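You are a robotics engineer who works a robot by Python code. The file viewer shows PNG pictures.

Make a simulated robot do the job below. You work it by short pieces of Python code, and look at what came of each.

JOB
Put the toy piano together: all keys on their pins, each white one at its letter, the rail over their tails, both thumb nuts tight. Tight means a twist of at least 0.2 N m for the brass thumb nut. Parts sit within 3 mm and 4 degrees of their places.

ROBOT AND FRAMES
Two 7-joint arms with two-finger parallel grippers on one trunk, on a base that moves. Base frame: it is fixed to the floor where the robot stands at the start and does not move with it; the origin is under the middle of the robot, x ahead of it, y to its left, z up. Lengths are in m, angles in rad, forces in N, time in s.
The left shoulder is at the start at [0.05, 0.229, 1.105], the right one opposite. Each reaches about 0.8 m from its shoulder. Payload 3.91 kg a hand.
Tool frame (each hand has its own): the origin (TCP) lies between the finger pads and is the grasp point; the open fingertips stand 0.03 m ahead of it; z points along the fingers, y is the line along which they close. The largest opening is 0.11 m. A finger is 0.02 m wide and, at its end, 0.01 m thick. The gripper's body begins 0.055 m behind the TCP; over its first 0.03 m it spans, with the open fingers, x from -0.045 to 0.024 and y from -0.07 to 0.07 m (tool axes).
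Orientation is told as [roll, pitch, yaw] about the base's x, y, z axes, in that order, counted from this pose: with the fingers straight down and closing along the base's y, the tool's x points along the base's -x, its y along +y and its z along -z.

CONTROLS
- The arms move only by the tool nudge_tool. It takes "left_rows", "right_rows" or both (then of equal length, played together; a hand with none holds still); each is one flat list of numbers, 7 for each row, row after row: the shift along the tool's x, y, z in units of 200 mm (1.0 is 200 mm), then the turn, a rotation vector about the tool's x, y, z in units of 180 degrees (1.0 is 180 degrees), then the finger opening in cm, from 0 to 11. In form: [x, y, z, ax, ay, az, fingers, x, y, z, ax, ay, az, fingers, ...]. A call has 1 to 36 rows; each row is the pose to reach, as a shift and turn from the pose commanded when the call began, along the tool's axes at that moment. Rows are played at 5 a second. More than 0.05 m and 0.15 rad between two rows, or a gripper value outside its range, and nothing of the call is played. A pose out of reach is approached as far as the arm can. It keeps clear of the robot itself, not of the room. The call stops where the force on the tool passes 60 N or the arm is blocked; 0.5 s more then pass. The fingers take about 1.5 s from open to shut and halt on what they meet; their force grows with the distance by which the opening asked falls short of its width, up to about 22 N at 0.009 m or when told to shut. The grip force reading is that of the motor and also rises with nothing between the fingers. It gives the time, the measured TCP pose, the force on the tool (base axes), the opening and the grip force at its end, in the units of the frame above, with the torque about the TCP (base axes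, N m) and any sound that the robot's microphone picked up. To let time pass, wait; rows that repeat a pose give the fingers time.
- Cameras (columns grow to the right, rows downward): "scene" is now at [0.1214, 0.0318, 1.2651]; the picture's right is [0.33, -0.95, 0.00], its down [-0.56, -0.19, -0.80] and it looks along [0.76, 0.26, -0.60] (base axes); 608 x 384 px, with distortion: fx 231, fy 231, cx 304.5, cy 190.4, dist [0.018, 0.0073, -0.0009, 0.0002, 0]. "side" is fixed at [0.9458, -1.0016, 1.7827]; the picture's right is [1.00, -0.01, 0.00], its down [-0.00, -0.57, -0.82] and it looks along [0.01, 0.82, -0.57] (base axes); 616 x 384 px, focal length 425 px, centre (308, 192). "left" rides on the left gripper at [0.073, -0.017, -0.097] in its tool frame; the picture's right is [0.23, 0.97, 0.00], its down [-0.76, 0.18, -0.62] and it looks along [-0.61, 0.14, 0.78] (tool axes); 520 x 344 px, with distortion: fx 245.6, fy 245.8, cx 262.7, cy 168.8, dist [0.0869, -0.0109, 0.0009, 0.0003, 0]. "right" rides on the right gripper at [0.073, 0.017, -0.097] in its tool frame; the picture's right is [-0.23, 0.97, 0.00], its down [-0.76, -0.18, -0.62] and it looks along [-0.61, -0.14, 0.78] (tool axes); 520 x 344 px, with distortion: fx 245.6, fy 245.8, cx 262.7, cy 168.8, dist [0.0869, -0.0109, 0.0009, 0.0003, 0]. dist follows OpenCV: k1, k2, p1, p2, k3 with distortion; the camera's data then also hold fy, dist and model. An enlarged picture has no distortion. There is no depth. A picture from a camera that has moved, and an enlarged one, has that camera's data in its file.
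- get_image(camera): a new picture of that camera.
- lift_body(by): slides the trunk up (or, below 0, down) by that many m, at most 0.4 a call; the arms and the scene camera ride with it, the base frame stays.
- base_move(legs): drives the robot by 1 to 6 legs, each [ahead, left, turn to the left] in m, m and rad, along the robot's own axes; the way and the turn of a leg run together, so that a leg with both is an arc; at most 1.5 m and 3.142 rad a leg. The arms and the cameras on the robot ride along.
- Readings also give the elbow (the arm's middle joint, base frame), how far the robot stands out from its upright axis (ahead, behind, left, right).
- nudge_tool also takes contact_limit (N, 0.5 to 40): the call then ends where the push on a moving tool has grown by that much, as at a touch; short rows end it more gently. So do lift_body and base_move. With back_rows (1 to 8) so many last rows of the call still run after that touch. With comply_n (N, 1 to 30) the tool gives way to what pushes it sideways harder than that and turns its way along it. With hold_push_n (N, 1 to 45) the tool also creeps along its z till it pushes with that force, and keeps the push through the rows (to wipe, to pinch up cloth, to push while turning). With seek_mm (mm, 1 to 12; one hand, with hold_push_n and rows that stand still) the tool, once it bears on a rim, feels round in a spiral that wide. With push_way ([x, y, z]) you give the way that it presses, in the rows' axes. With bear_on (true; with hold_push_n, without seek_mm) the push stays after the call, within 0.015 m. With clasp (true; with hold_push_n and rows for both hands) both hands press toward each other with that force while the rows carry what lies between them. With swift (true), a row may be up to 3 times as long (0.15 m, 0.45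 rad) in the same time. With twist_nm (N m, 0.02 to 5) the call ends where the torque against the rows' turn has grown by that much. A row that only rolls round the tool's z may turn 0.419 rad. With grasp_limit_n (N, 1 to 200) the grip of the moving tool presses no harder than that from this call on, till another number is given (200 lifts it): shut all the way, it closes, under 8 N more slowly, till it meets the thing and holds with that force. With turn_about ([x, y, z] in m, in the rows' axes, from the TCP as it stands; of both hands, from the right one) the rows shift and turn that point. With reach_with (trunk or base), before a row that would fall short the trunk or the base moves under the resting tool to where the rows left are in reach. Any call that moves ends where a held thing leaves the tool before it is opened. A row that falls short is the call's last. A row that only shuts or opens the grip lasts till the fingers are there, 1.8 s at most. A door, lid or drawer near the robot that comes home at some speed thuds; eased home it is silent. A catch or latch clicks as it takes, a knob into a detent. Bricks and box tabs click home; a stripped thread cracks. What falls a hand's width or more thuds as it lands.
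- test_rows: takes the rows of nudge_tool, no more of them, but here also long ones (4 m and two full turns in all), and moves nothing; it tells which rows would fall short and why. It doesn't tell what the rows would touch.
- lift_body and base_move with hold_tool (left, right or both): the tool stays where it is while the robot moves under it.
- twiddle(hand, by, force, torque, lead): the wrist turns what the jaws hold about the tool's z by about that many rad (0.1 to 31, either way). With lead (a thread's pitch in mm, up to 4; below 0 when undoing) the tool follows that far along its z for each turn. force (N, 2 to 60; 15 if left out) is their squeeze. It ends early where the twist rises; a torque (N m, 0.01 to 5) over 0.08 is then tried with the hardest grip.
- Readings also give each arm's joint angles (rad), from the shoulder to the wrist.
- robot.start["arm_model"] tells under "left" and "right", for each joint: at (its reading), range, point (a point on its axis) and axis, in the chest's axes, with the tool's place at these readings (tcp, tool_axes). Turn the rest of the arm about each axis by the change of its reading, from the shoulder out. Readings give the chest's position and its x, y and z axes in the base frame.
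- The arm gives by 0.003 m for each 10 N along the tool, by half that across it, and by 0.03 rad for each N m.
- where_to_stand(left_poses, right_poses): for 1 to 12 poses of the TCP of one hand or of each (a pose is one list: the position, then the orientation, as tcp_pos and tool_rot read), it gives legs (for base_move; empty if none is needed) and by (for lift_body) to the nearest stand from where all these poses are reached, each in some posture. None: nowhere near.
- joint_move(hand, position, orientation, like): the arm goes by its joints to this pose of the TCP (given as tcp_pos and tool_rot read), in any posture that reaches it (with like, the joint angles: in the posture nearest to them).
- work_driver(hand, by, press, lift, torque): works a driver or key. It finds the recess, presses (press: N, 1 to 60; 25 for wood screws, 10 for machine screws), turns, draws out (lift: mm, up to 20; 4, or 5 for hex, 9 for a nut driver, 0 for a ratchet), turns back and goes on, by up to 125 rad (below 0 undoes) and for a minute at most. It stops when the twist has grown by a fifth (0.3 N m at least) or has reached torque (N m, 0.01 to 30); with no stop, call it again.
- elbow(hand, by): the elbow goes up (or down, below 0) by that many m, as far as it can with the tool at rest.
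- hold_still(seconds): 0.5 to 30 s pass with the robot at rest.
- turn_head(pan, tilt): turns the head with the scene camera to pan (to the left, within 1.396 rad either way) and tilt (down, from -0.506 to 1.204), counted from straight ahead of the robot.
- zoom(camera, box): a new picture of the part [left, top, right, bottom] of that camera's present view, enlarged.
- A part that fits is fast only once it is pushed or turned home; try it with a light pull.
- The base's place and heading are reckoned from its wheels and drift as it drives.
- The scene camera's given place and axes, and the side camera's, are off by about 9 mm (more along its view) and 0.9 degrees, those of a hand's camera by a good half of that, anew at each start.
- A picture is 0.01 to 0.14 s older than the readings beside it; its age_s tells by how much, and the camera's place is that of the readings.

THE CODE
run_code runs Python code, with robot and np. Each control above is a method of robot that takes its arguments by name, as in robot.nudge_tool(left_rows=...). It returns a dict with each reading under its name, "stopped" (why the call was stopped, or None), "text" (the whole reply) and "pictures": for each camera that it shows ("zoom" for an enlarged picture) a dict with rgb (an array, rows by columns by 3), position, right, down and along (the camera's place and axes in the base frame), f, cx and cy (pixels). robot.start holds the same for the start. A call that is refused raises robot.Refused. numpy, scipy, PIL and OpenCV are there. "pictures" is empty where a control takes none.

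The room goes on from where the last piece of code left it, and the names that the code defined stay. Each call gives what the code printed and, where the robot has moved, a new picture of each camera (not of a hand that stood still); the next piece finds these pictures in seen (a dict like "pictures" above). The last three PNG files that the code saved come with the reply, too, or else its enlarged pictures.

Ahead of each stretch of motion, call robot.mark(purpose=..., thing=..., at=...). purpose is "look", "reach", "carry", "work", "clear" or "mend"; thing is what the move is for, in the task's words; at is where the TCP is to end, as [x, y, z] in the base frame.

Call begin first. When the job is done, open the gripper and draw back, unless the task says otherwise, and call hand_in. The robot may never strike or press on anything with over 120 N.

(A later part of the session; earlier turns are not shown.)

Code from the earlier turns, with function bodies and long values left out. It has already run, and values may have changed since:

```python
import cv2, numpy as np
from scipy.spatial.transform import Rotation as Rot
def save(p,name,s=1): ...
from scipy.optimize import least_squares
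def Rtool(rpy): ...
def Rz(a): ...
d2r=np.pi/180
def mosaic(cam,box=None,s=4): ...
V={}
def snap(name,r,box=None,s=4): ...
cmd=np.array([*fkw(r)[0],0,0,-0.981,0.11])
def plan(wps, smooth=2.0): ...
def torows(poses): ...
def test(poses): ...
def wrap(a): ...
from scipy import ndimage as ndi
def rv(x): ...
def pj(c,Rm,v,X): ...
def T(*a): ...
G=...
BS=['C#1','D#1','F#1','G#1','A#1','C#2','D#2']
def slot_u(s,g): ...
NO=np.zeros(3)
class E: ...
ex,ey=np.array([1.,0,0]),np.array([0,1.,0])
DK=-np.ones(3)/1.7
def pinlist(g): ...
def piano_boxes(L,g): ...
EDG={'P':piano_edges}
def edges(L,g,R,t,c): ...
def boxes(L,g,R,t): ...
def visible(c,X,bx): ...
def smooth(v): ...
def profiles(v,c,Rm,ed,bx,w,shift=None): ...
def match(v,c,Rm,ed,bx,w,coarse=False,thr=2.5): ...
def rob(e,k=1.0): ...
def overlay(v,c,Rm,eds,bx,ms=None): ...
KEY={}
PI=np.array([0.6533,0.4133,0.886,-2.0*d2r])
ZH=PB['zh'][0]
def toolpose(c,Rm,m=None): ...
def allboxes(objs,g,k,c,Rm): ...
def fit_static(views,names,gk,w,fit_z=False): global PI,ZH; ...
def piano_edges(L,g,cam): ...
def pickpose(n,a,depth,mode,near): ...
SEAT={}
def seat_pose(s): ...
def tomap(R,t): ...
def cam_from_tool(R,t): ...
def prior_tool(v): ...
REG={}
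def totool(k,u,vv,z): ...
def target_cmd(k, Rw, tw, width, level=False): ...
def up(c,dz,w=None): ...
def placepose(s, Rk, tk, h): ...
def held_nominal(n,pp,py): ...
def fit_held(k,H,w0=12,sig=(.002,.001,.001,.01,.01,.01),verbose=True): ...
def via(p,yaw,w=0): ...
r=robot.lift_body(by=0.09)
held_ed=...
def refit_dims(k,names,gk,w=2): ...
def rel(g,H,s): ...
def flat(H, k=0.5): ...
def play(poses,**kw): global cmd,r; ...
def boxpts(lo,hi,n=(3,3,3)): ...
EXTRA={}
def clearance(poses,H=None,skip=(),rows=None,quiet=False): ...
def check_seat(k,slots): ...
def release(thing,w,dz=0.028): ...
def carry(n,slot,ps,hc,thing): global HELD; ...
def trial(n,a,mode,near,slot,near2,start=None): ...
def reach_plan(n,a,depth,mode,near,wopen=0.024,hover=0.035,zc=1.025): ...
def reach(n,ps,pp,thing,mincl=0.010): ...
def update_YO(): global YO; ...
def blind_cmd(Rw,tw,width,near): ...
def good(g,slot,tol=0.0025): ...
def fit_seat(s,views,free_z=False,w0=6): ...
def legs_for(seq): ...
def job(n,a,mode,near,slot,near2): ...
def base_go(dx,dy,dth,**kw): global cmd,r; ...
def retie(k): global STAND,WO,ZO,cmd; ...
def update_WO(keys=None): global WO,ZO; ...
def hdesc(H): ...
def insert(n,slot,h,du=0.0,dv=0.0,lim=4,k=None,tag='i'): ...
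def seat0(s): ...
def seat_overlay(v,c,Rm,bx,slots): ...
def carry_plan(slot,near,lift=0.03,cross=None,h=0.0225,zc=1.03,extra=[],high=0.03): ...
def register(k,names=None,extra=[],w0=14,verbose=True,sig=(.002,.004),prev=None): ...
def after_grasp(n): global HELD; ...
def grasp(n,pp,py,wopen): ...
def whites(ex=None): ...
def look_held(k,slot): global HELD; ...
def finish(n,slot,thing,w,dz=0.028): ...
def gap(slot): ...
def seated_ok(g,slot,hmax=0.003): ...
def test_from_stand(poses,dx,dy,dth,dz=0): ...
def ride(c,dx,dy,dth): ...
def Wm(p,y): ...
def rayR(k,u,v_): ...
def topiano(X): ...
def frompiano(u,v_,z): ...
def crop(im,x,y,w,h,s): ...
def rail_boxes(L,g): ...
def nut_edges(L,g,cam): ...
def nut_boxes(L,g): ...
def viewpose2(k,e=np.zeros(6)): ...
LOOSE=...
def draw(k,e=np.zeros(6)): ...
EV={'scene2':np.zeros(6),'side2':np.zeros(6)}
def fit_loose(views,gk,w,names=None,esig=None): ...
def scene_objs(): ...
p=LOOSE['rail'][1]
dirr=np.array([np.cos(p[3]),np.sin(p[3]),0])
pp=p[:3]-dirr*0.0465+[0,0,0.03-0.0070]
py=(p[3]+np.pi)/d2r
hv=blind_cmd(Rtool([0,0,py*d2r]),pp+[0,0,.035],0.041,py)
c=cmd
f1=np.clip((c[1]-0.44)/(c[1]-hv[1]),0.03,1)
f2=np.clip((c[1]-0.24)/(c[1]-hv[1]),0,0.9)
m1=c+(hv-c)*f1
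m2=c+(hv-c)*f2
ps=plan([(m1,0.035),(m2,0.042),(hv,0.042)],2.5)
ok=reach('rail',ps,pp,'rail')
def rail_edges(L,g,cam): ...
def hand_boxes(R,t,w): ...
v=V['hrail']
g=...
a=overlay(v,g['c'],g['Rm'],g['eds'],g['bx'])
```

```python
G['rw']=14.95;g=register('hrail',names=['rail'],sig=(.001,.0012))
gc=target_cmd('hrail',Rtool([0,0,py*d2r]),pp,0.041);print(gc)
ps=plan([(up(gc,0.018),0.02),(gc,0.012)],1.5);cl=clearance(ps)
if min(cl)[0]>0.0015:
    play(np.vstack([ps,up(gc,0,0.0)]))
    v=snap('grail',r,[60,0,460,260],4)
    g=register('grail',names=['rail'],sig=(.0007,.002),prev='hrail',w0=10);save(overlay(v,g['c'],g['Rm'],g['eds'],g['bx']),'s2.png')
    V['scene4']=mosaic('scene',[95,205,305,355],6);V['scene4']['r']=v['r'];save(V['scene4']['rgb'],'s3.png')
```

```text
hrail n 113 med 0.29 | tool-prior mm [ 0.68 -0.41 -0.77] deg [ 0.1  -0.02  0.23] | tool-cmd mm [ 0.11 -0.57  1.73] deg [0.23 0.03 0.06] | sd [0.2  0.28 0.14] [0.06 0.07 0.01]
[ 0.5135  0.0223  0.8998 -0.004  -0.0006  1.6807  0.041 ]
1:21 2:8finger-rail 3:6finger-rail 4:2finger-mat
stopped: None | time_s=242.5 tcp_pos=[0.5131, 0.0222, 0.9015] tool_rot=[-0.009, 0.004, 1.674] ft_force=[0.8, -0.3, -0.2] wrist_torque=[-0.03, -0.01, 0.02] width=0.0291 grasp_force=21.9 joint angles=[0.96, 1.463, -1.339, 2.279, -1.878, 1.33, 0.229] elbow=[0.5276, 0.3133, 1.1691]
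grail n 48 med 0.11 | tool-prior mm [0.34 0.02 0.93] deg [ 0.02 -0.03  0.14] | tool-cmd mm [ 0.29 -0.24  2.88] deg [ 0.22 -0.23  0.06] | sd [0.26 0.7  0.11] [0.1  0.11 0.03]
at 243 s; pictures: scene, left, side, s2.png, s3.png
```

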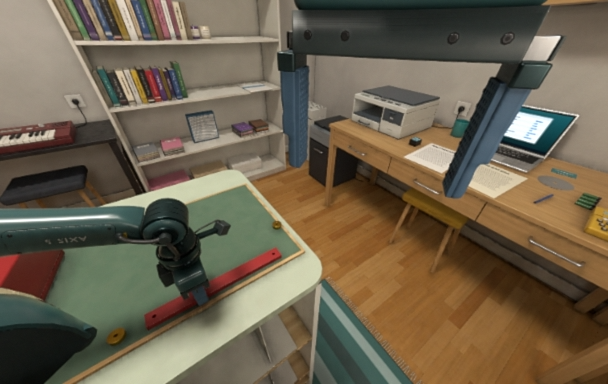

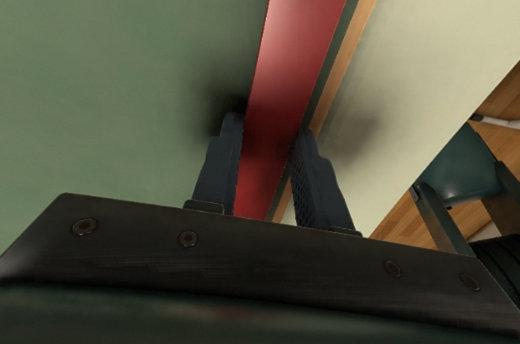

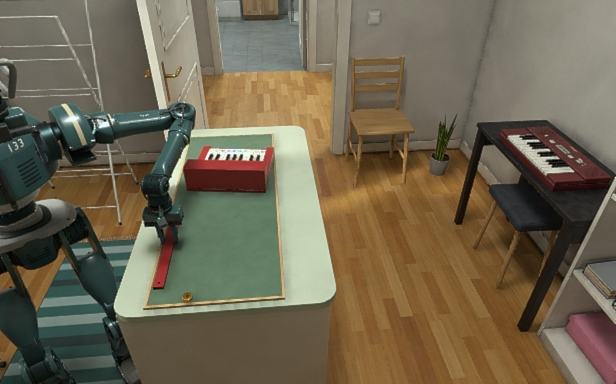

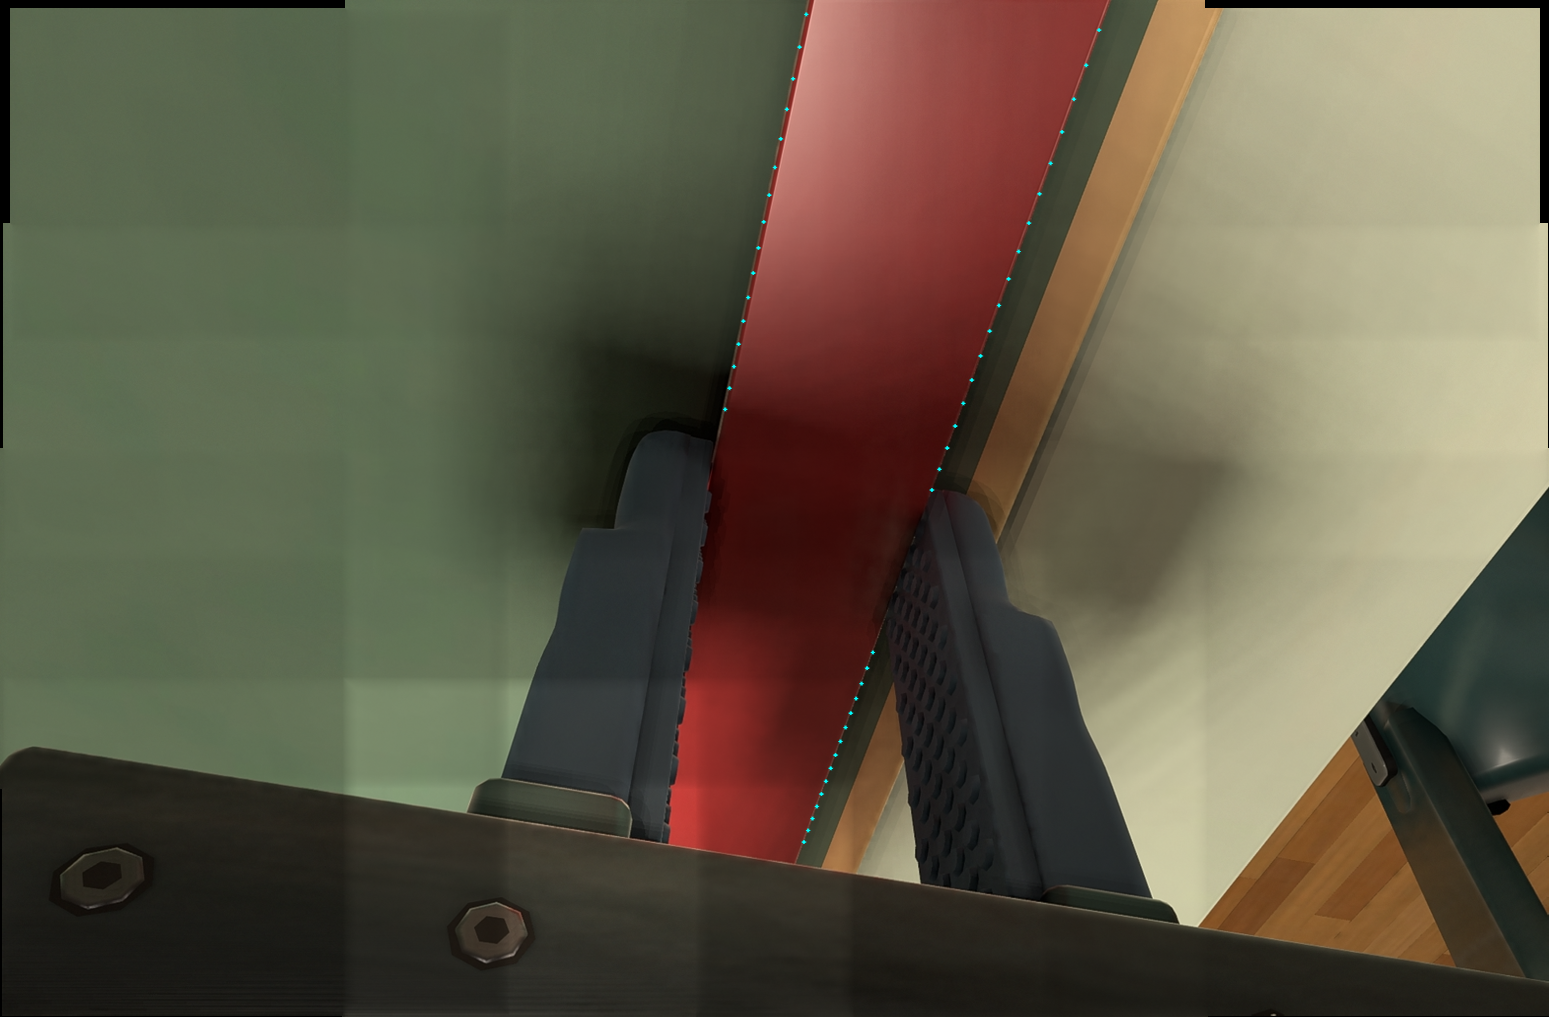

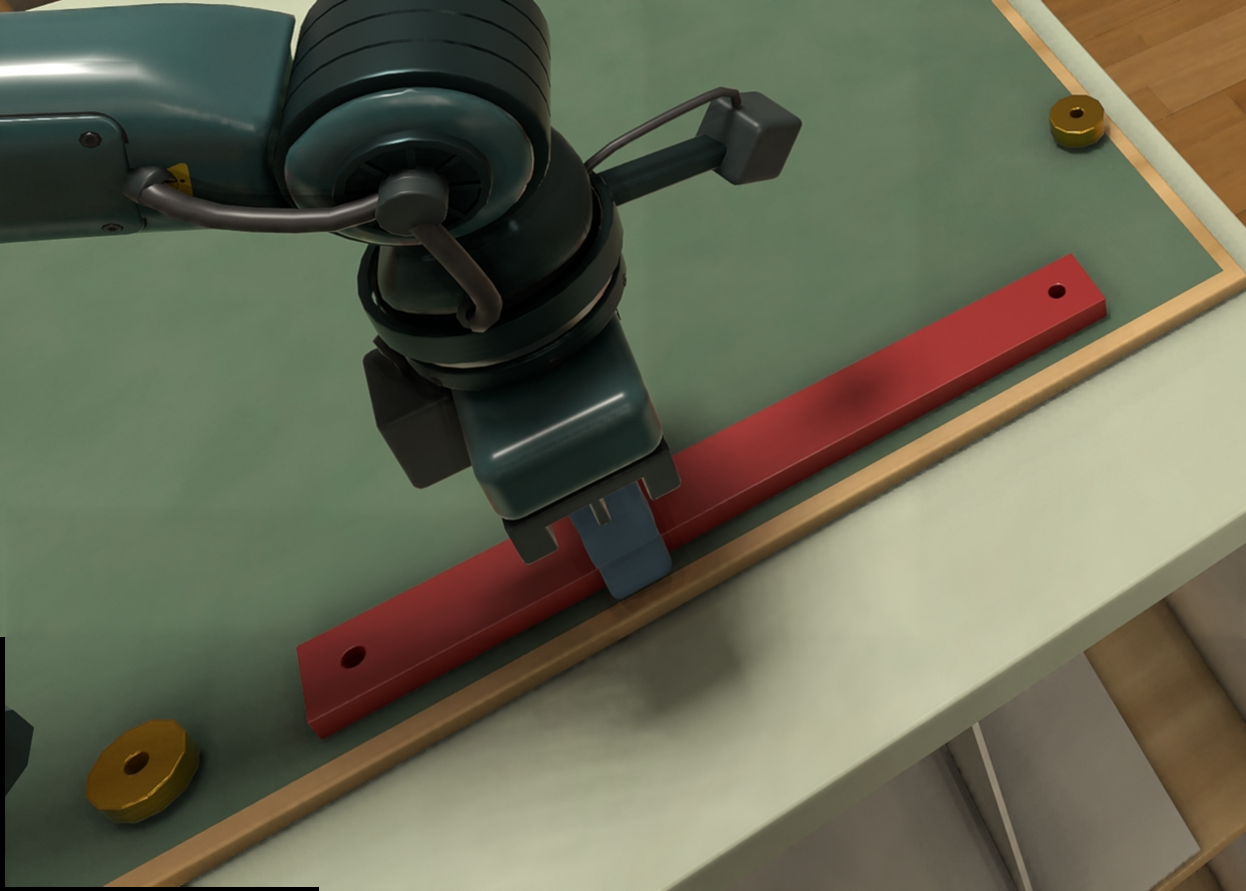

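```python
def fit_cam(k,items,e0=np.zeros(6),sig=[.003]*3+[.004]*3,extra_bx=[]):
    e=e0.copy()
    for it,w in enumerate((6,4,2,2)):
        c,Rm=viewpose2(k,e);bx=[b for L,R,t in items for b in boxes(L,G,R,t)]+extra_bx
        ed=[np.concatenate(z) for z in zip(*[edges(L,G,R,t,c) for L,R,t in items])];m=match(V[k],c,Rm,ed,bx,w,coarse=it==0);X=ed[0][m[0]]
        res=lambda e:((pj(*viewpose2(k,e),V[k],X)-m[1])*m[2]).sum(1)
        e=least_squares(lambda e:np.r_[rob(res(e),.5)*m[3]/.3*np.where(ed[4][m[0]]=='rhole',2,1),(e-e0)/np.array(sig)],e,x_scale=.001).x
    print(k,len(X),np.median(abs(res(e))).round(2),e);EV[k]=e;return viewpose2(k,e)
p=LOOSE['rail'][1];Rr=Rz(p[3]);gg=REG['grail']
c,Rm=fit_cam('scene4',[('R',Rr,p[:3])],EV['scene2'],extra_bx=hand_boxes(gg['R'],gg['t'],0.03))
cl_=Rr.T@(c-p[:3])*1000;print('cam in rail frame',cl_)
im=V['scene4']['rgb'].astype(float);blue=im[...,2]-im[...,0]
def ray_rail(u,v_):
    v=V['scene4'];d=Rr.T@Rm@np.array([(u-v['cx'])/v['f'],(v_-v['cy'])/v['f'],1]);return d
# rectify onto the plane at the finger's outer face
for yy in (-17,-21,-25):
    xs=np.arange(-70,-24,.1);zs=np.arange(22,-14,-.1);X=np.array([[x,yy,z] for z in zs for x in xs])/1000@Rr.T+p[:3]
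    q=pj(c,Rm,V['scene4'],X).reshape(len(zs),len(xs),2).astype(np.float32);o=cv2.remap(V['scene4']['rgb'],q[...,0],q[...,1],cv2.INTER_CUBIC)
    b=o[...,2].astype(float)-o[...,0];out=[]
    for z in (12,8,4,0,-3):
        i=int((22-z)*10);pr=ndi.gaussian_filter1d(b[i-4:i+5].mean(0),2,order=1);out.append((z,round(xs[pr.argmax()],1),round(xs[pr.argmin()],1),round((xs[pr.argmax()]+xs[pr.argmin()])/2,2)))
    print(yy,out)
    if yy==-21: save(cv2.resize(o,None,fx=2,fy=2),'s1.png')
print('hand cam says',Rr.T@(gg['t']-p[:3])*1000)
```

```text
scene4 215 0.13 [ 0.0011 -0.0012 -0.0003 -0.001   0.0013  0.0065]
cam in rail frame [ -25.3243 -352.9257  479.7601]
-17 [(12, np.float64(-59.0), np.float64(-36.6), np.float64(-47.8)), (8, np.float64(-58.9), np.float64(-36.8), np.float64(-47.85)), (4, np.float64(-58.5), np.float64(-36.6), np.float64(-47.55)), (0, np.float64(-58.2), np.float64(-36.5), np.float64(-47.35)), (-3, np.float64(-58.2), np.float64(-36.5), np.float64(-47.35))]
-21 [(12, np.float64(-58.4), np.float64(-36.6), np.float64(-47.5)), (8, np.float64(-57.8), np.float64(-36.5), np.float64(-47.15)), (4, np.float64(-57.8), np.float64(-36.4), np.float64(-47.1)), (0, np.float64(-57.8), np.float64(-36.3), np.float64(-47.05)), (-3, np.float64(-57.7), np.float64(-36.4), np.float64(-47.05))]
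-25 [(12, np.float64(-57.4), np.float64(-36.3), np.float64(-46.85)), (8, np.float64(-57.5), np.float64(-36.2), np.float64(-46.85)), (4, np.float64(-57.4), np.float64(-36.2), np.float64(-46.8)), (0, np.float64(-57.3), np.float64(-36.6), np.float64(-46.95)), (-3, np.float64(-57.2), np.float64(-36.9), np.float64(-47.05))]
hand cam says [-46.8113   0.2098  24.1447]
at 243 s; pictures: s1.png
```

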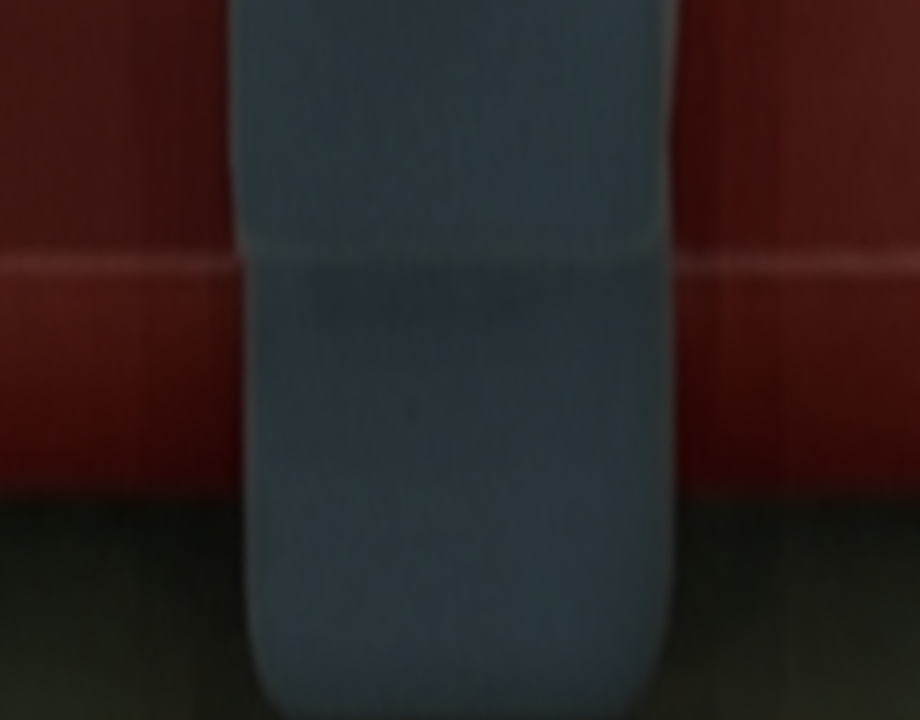

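```python
_seat_pose=globals().get('_seat_pose',seat_pose)
def seat_pose(s):
    if s=='rail': return Rz(PI[3]),frompiano(0,0,G['cz']+G['rh'])
    return _seat_pose(s)
Rk=gg['R'].T@Rr;tk=gg['R'].T@(p[:3]-gg['t']);tk[0]=0.0469
print(np.round(Rk,4),tk)
HELD=fit_held('grail',('R',Rk,tk),sig=(.00001,.001,.0005,.003,.003,.01),w0=4)
def rdesc(H): 
    e=Rot.from_matrix(H[1]@np.diag([1,-1,-1.]).T).as_rotvec()/d2r;y0=H[2][1]-H[1][1,0]*H[2][0]
    return 'y at tcp %.2f'%(y0*1000),np.round(H[2]*1000,2),np.round(e,2)
print(rdesc(HELD))
ps,hc=carry_plan('rail',178,h=0.0255,zc=1.035,lift=0.035)
cl=clearance(ps,HELD,skip=['rail']);t=test(ps);print(np.round(ps,3))
```

```text
[[ 1.      0.      0.0006]
 [ 0.     -1.     -0.0045]
 [ 0.0006  0.0045 -1.    ]] [0.0469 0.0003 0.0242]
held n 50 med 0.1 shift mm [ 0.   -0.   -0.01] deg [ 0.   -0.02  0.01] sd [0.01 0.06 0.2 ] [0.17 0.16 0.05]
('y at tcp 0.32', array([46.9 ,  0.32, 24.18]), array([-0.26, -0.06,  0.01]))
1:0held-mat 2:4held-mat 3:19 4:36 5:54 6:81 7:81 8:58 9:38 10:32 11:32 12:31 13:30 14:29 15:23 16:27 17:21 18:7held-stud 19:2held-stud
19 rows: every row is in reach
[[ 0.513  0.022  0.904 -0.004 -0.001  1.681  0.   ]
 [ 0.514  0.023  0.916 -0.004 -0.001  1.682  0.   ]
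 [ 0.515  0.031  0.936 -0.004 -0.001  1.711  0.   ]
 [ 0.52   0.049  0.961 -0.003 -0.     1.779  0.   ]
 [ 0.526  0.076  0.988 -0.002 -0.     1.877  0.   ]
 [ 0.532  0.104  1.014 -0.001 -0.     1.978  0.   ]
 [ 0.539  0.135  1.032 -0.    -0.     2.088  0.   ]
 [ 0.546  0.169  1.039  0.001 -0.     2.211  0.   ]
 [ 0.555  0.206  1.039  0.001 -0.     2.342  0.   ]
 [ 0.563  0.243  1.038  0.002 -0.     2.474  0.   ]
 [ 0.571  0.28   1.037  0.002 -0.001  2.606  0.   ]
 [ 0.579  0.316  1.037  0.003 -0.001  2.738  0.   ]
 [ 0.587  0.353  1.036  0.003 -0.001  2.87   0.   ]
 [ 0.595  0.388  1.034  0.004 -0.001  2.996  0.   ]
 [ 0.6    0.411  1.025  0.004 -0.001  3.078  0.   ]
 [ 0.602  0.419  1.006  0.004 -0.001  3.11   0.   ]
 [ 0.602  0.418  0.983  0.004 -0.001  3.11   0.   ]
 [ 0.602  0.417  0.969  0.004 -0.001  3.11   0.   ]
 [ 0.602  0.416  0.964  0.004 -0.001  3.11   0.   ]]
at 243 s; pictures: scene, side
```

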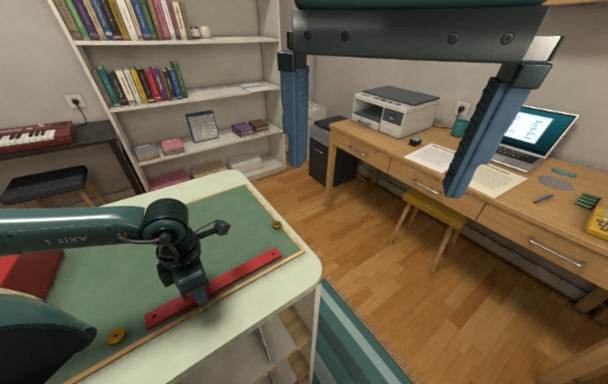

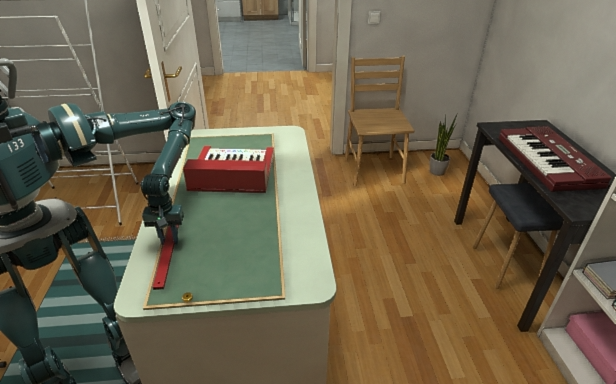

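```python
e_=Rot.from_matrix(HELD[1]@np.diag([1,-1,-1.]).T).as_rotvec();HELD=('R',rv([0,e_[1],e_[2]])@np.diag([1,-1,-1.]),HELD[2])
HELD=fit_held('grail',HELD,sig=(.00001,.001,.0005,.001,.003,.01),w0=4);print(rdesc(HELD));HR0=HELD
ps,hc=carry_plan('rail',178,h=0.030,zc=1.038,lift=0.035)
cl=clearance(ps,HELD,skip=['rail']);t=test(ps)
def look_rail(k,prev=None,upd=True):
    global HELD
    v=snap(k,r,[0,0,520,260],4)
    H=fit_held(k,HELD,sig=(.00001,.001,.0003,.001,.01,.01),w0=10);print(rdesc(H))
    if upd: HELD=H
    g=register(k,names=['P']+whites(),extra=[HELD],prev=prev,w0=18 if prev is None else 10)
    Rs,ts=seat_pose('rail');R=Rs.T@g['R']@HELD[1];t=Rs.T@(g['t']+g['R']@HELD[2]-ts)
    for s in (-1,1): print('hole',s,np.round((t+R@[s*G['ru']/1000,0,-.0114])*1000-[s*G['ru'],0,-11.4],2))
    print('deg',np.round(Rot.from_matrix(R).as_rotvec()/d2r,2))
    save(overlay(v,g['c'],g['Rm'],g['eds']+[held_ed(g,HELD)],g['bx']),'s1.png');return g
if 'every row' in t['text']:
    robot.mark(purpose='carry',thing='rail',at=[float(x) for x in up(hc,-0.03)[:3]])
    RAIL0=LOOSE.pop('rail');play(ps);g=look_rail('prail')
    V['side3']=mosaic('side',[175,120,285,200],6);save(V['side3']['rgb'],'s2.png')
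```

```text
held n 50 med 0.07 shift mm [-0.    0.05  0.09] deg [-0.   -0.03  0.01] sd [0.01 0.05 0.19] [0.06 0.16 0.05]
('y at tcp 0.36', array([46.9 ,  0.38, 24.3 ]), array([-0.  , -0.08,  0.02]))
1:0held-mat 2:4held-mat 3:19 4:36 5:54 6:81 7:83 8:61 9:41 10:35 11:35 12:34 13:33 14:32 15:26 16:28 17:26 18:11held-stud 19:6held-stud
19 rows: every row is in reach
stopped: None | time_s=246.8 tcp_pos=[0.6031, 0.4162, 0.9704] tool_rot=[0.001, 0.0, 3.11] ft_force=[-0.5, 1.2, -0.9] wrist_torque=[0.0, 0.06, -0.05] width=0.0291 grasp_force=22.5 joint angles=[1.316, 2.34, -1.658, 1.698, -1.422, 1.281, 0.143] elbow=[0.3161, 0.4487, 1.243]
held n 47 med 0.32 shift mm [ 0.   -0.27 -0.2 ] deg [ 0.   -0.13 -0.09] sd [0.01 0.07 0.23] [0.06 0.34 0.1 ]
('y at tcp 0.09', array([46.9 ,  0.03, 24.2 ]), array([ 0.  , -0.21, -0.07]))
prail n 380 med 0.21 | tool-prior mm [ 0.52  0.51 -0.5 ] deg [ 0.07 -0.07  0.27] | tool-cmd mm [1.27 0.03 2.42] deg [0.03 0.03 0.3 ] | sd [0.08 0.11 0.09] [0.03 0.03 0.01]
hole -1 [ 1.22  0.17 31.02]
hole 1 [ 1.22  0.77 30.27]
deg [0.04 0.16 0.13]
at 247 s; pictures: scene, left, side, s1.png, s2.png
```

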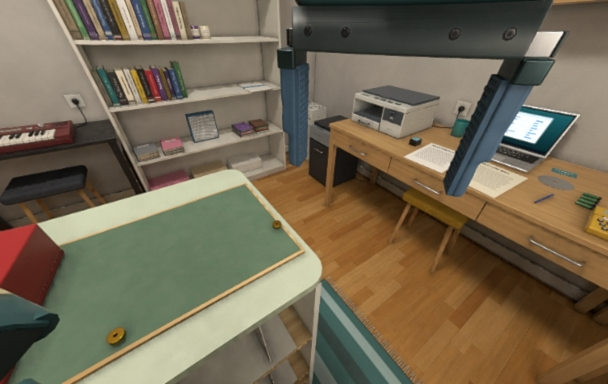

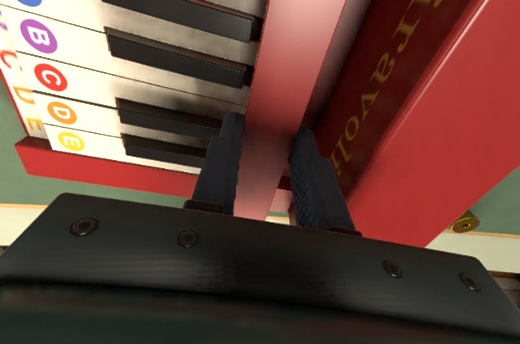

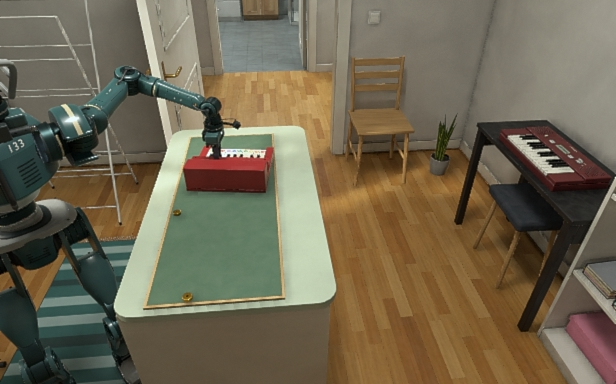

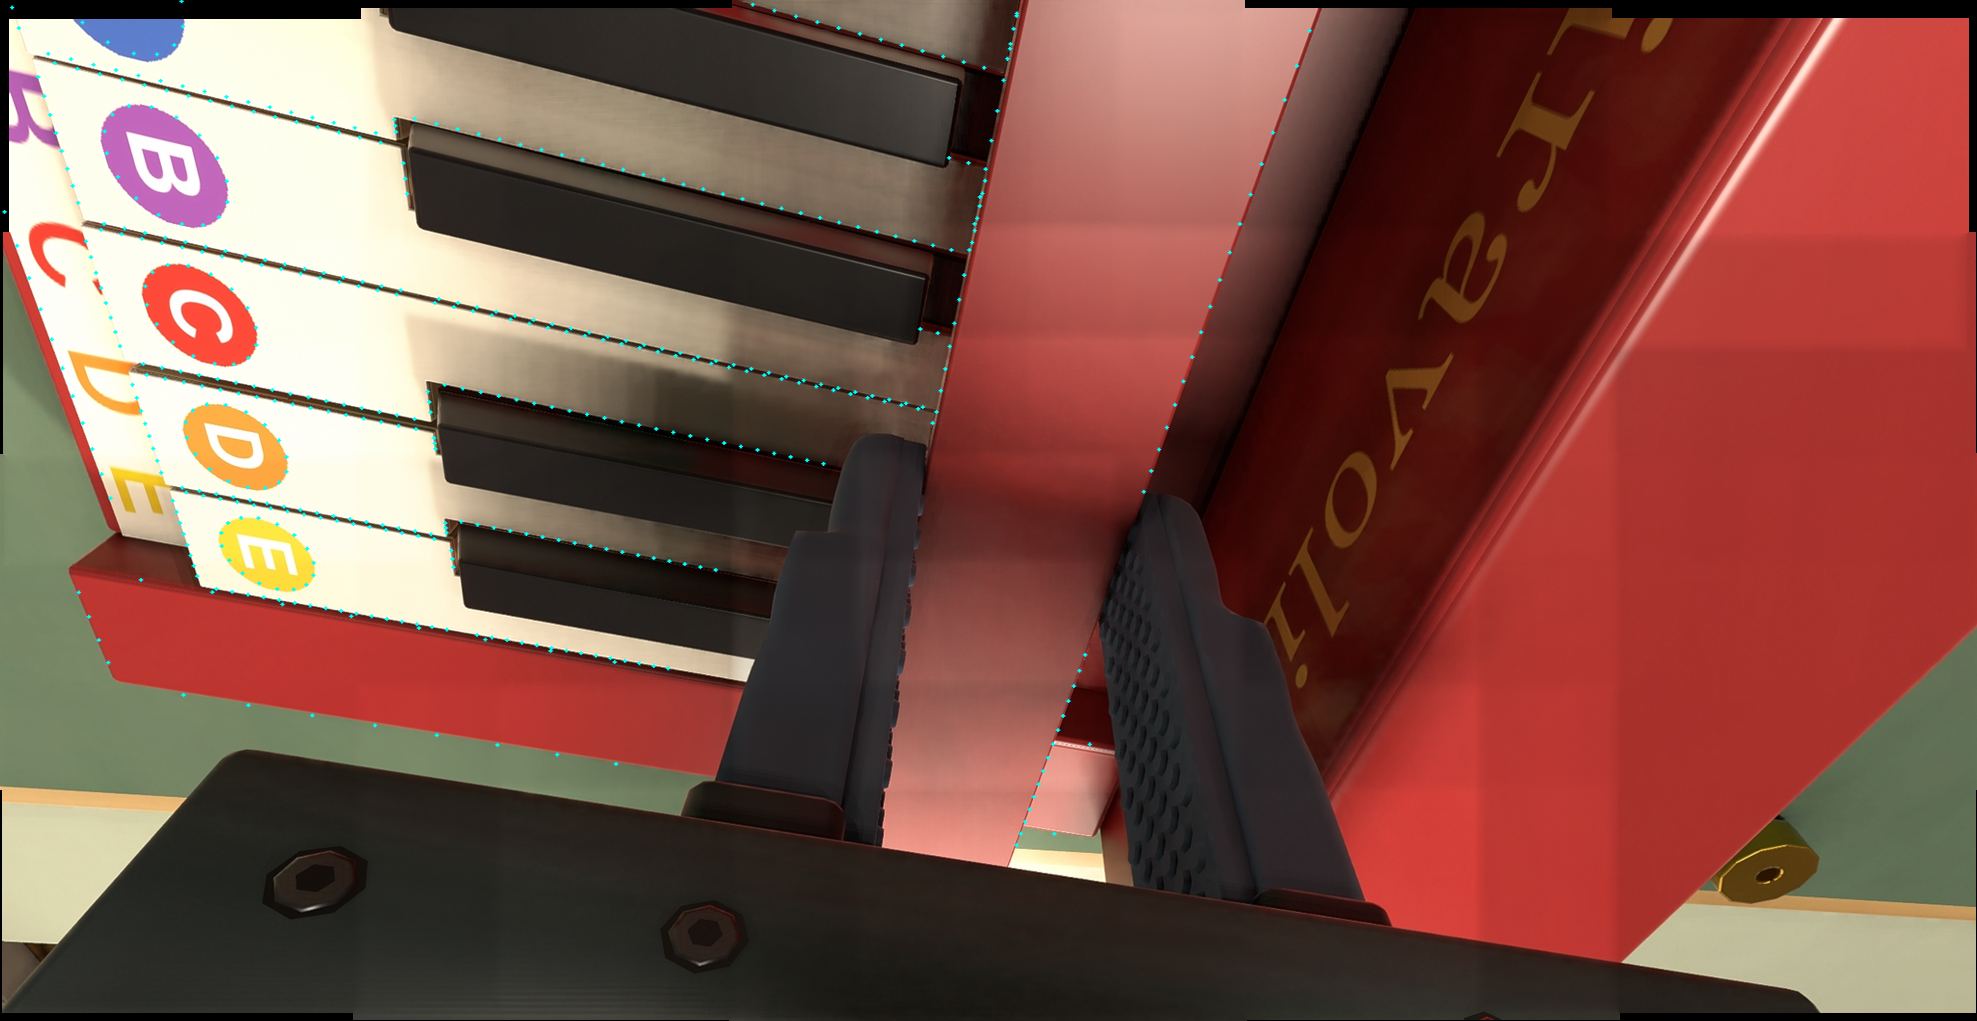

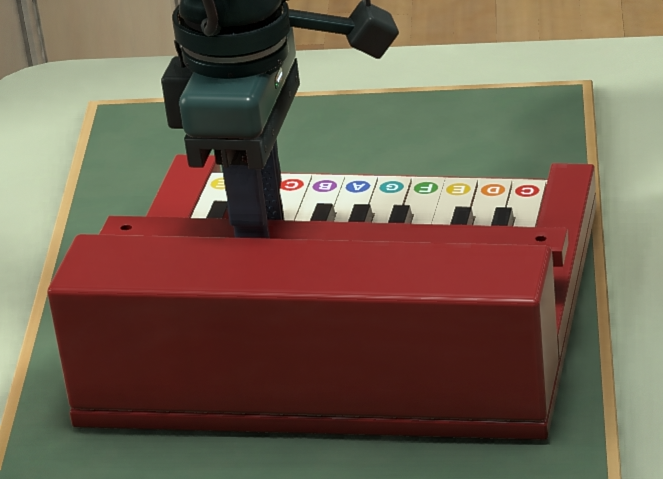

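```python
g=REG['prail'];Rw=g['R']@HELD[1];tw=g['t']+g['R']@HELD[2]
items=[(L,R,t) for n,L,R,t in scene_objs() if n in whites()+['P']]
c,Rm=fit_cam('side3',items,np.zeros(6),sig=[.002]*3+[.001]*3,extra_bx=hand_boxes(g['R'],g['t'],0.03)+boxes('R',G,Rw,tw)+[b for n,L,R,t in scene_objs() if '#' in n for b in boxes(L,G,R,t)])
bx=g['bx'];v=V['side3']
def dots(im,pts,s,col=(0,255,255)):
    for u in pts: cv2.circle(im,(int((u[0]*s+(s-1)/2)*16),int((u[1]*s+(s-1)/2)*16)),18,col,-1,cv2.LINE_AA,4)
big=cv2.resize(v['rgb'],None,fx=3,fy=3,interpolation=cv2.INTER_CUBIC)
for L,R,t in items+[('R',Rw,tw)]:
    ed=edges(L,G,R,t,c);ok=visible(c,ed[0],bx);dots(big,pj(c,Rm,v,ed[0][ok]),3,(0,255,255) if L=='R' else (0,255,0))
save(big[420:950,240:1850],'s1.png')
# hole centres
im=v['rgb'].astype(float)
for s in (-1,1):
    X=tw+Rw@[s*G['ru']/1000,0,0];u=pj(c,Rm,v,X)[0];x0,y0=int(round(u[0])),int(round(u[1]))
    sub=im[y0-5:y0+6,x0-10:x0+11,0];w=np.clip(np.median(sub[:,[0,-1]])-sub-15,0,None);yy,xx=np.mgrid[y0-5:y0+6,x0-10:x0+11]
    o=np.array([(w*xx).sum(),(w*yy).sum()])/w.sum();J=(pj(c,Rm,v,X+Rz(PI[3])@[.001,0,0])[0]-u,pj(c,Rm,v,X+[0,0,.001])[0]-u)
    print(s,u,o,'du,dz mm',np.linalg.solve(np.array(J).T,o-u))
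# slip check
def edge_x(k,yn,x0,x1):
    v=V[k];y=int(round(yn*v['f']+v['cy']));a=int(x0*v['f']+v['cx']);b=int(x1*v['f']+v['cx']);return v['rgb'][y-20:y+20,a:b]
va=V['grail'];rows=[]
for (yy,xl,xr) in ((40,802,1097),(200,769,1036),(380,731,972),(760,680,832)):
    yn=(yy-va['cy'])/va['f'];rows.append(np.hstack([cv2.resize(edge_x(k,yn,(x-20-va['cx'])/va['f'],(x+20.001-va['cx'])/va['f'])[:40,:40],(280,280),interpolation=cv2.INTER_CUBIC) for x in (xl,xr) for k in ('grail','prail')]))
save(np.vstack(rows),'s2.png')
```

```text
side3 525 0.31 [-0.0008  0.0051 -0.0014 -0.0008  0.0002 -0.0003]
-1 [125.6343 229.6556] [125.3052 227.1421] du,dz mm [0.0662 1.8657]
1 [541.3064 240.1146] [540.1635 238.2489] du,dz mm [-0.6574  1.3634]
at 247 s; pictures: s1.png, s2.png
```

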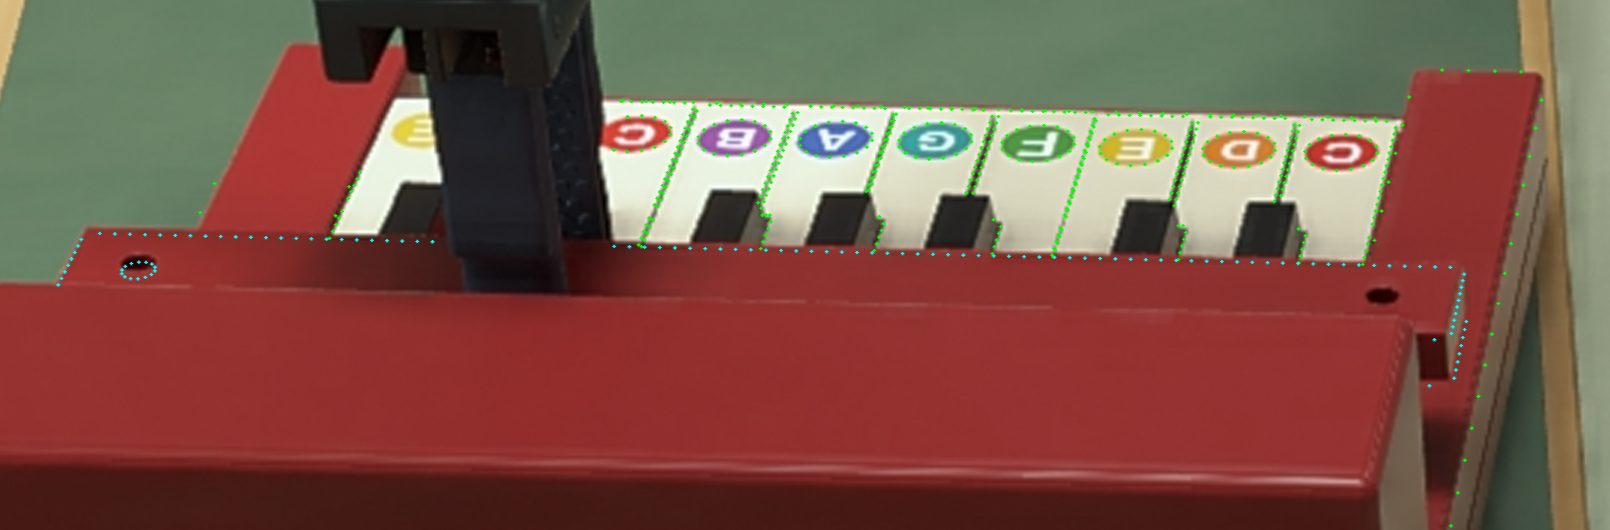

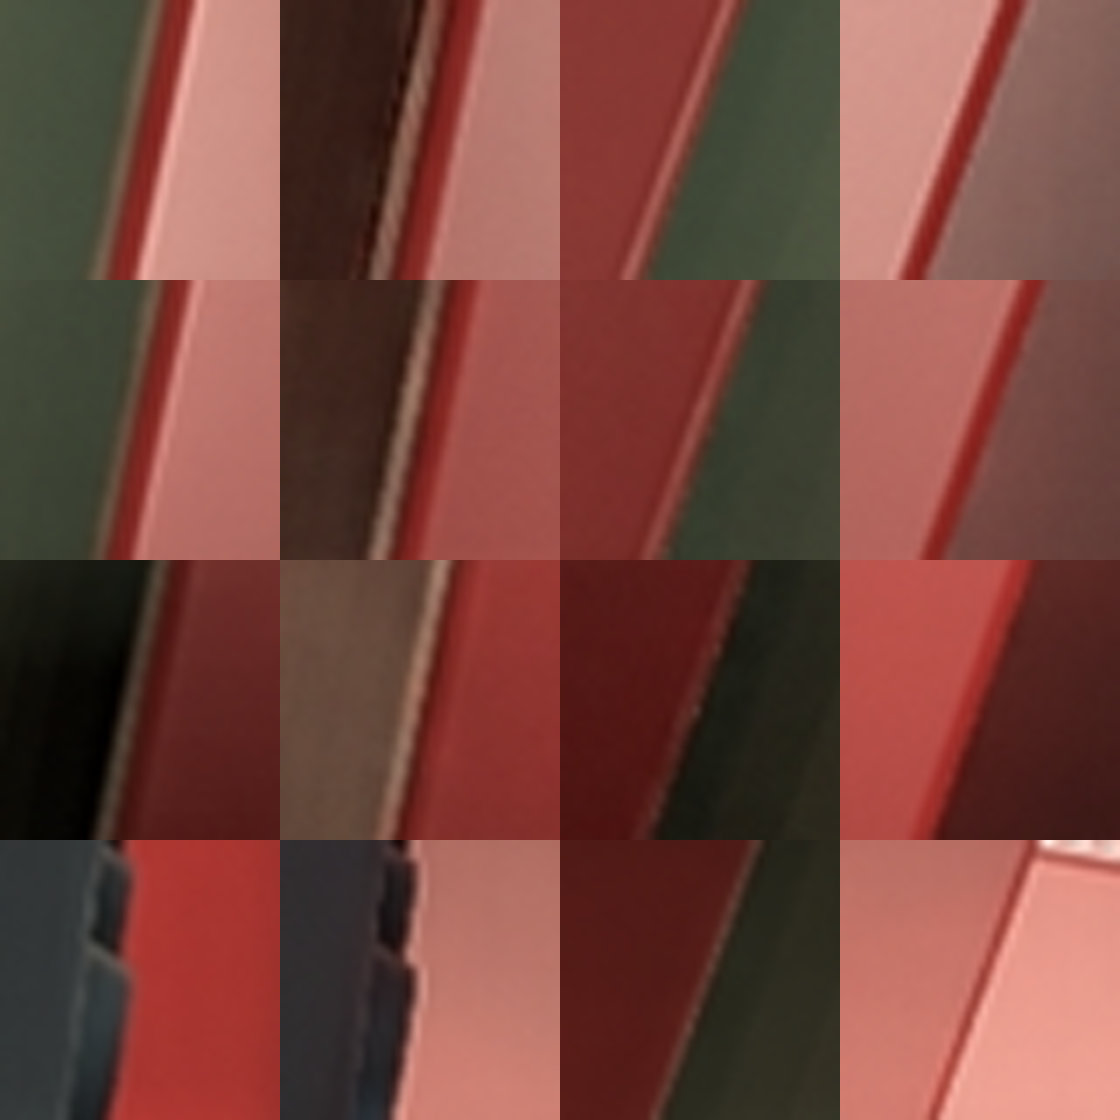

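```python
HELD=('R',rv(np.array([0,-0.3,-0.02])*d2r)@np.diag([1,-1,-1.]),np.array([.04675,.00013,.0230]))
def rail_rel(g):
    Rs,ts=seat_pose('rail');R=Rs.T@g['R']@HELD[1];t=Rs.T@(g['t']+g['R']@HELD[2]-ts)
    for s in (-1,1): print('hole',s,np.round((t+R@[s*G['ru']/1000,0,-.0114])*1000-[s*G['ru'],0,-11.4],2))
rail_rel(REG['prail'])
def side_holes(k,g):
    V[k]=mosaic('side',[175,120,285,200],6);v=V[k];c,Rm=viewpose2(k,EV['side3']);Rw=g['R']@HELD[1];tw=g['t']+g['R']@HELD[2];im=v['rgb'].astype(float)
    for s in (-1,1):
        X=tw+Rw@[s*G['ru']/1000,0,0];u=pj(c,Rm,v,X)[0];x0,y0=int(round(u[0])),int(round(u[1]))
        sub=im[y0-5:y0+6,x0-10:x0+11,0];w=np.clip(np.median(sub[:,[0,-1]])-sub-15,0,None);yy,xx=np.mgrid[y0-5:y0+6,x0-10:x0+11]
        o=np.array([(w*xx).sum(),(w*yy).sum()])/w.sum();J=(pj(c,Rm,v,X+Rz(PI[3])@[.001,0,0])[0]-u,pj(c,Rm,v,X+[0,0,.001])[0]-u)
        print(s,'side du,dz mm',np.linalg.solve(np.array(J).T,o-u).round(2))
    save(cv2.resize(v['rgb'],None,fx=2,fy=2,interpolation=cv2.INTER_CUBIC),'s2.png')
Rw,tw=placepose('rail',HELD[1],HELD[2],0.0235);sc=target_cmd('prail',Rw,tw,0);print(sc-cmd)
play(np.array([up(sc,0.005),up(sc,0.002),sc]),contact_limit=3)
g=look_rail('qrail',prev='prail',upd=False);side_holes('side4',g)
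```

```text
hole -1 [ 1.05  0.19 32.44]
hole 1 [ 1.05  0.54 31.26]
[-0.0012 -0.0003 -0.0086 -0.0007 -0.0044 -0.0013  0.    ]
stopped: None | time_s=247.8 tcp_pos=[0.6018, 0.4163, 0.9622] tool_rot=[0.004, 0.006, 3.111] ft_force=[-0.3, -0.1, -0.2] wrist_torque=[-0.02, 0.03, 0.0] width=0.0291 grasp_force=22.3 joint angles=[1.325, 2.342, -1.686, 1.703, -1.429, 1.251, 0.143] elbow=[0.3161, 0.4498, 1.2393]
held n 47 med 0.22 shift mm [-0.   -0.27  0.37] deg [-0.01 -0.78  0.19] sd [0.01 0.06 0.22] [0.06 0.33 0.09]
('y at tcp -0.13', array([46.74,  0.01, 24.01]), array([-0.01, -1.08,  0.17]))
qrail n 371 med 0.21 | tool-prior mm [-0.11  0.04 -0.06] deg [-0.04 -0.11  0.17] | tool-cmd mm [ 0.94 -0.08  2.47] deg [-0.17 -0.11  0.37] | sd [0.07 0.09 0.09] [0.03 0.03 0.01]
hole -1 [-0.23 -0.33 23.32]
hole 1 [-0.23 -0.03 24.03]
deg [-0.2  -0.15  0.06]
code125:11: RuntimeWarning: invalid value encountered in divide
  o=np.array([(w*xx).sum(),(w*yy).sum()])/w.sum();J=(pj(c,Rm,v,X+Rz(PI[3])@[.001,0,0])[0]-u,pj(c,Rm,v,X+[0,0,.001])[0]-u)
-1 side du,dz mm [nan nan]
1 side du,dz mm [ 5.98 -2.24]
at 248 s; pictures: scene, left, side, s1.png, s2.png
```

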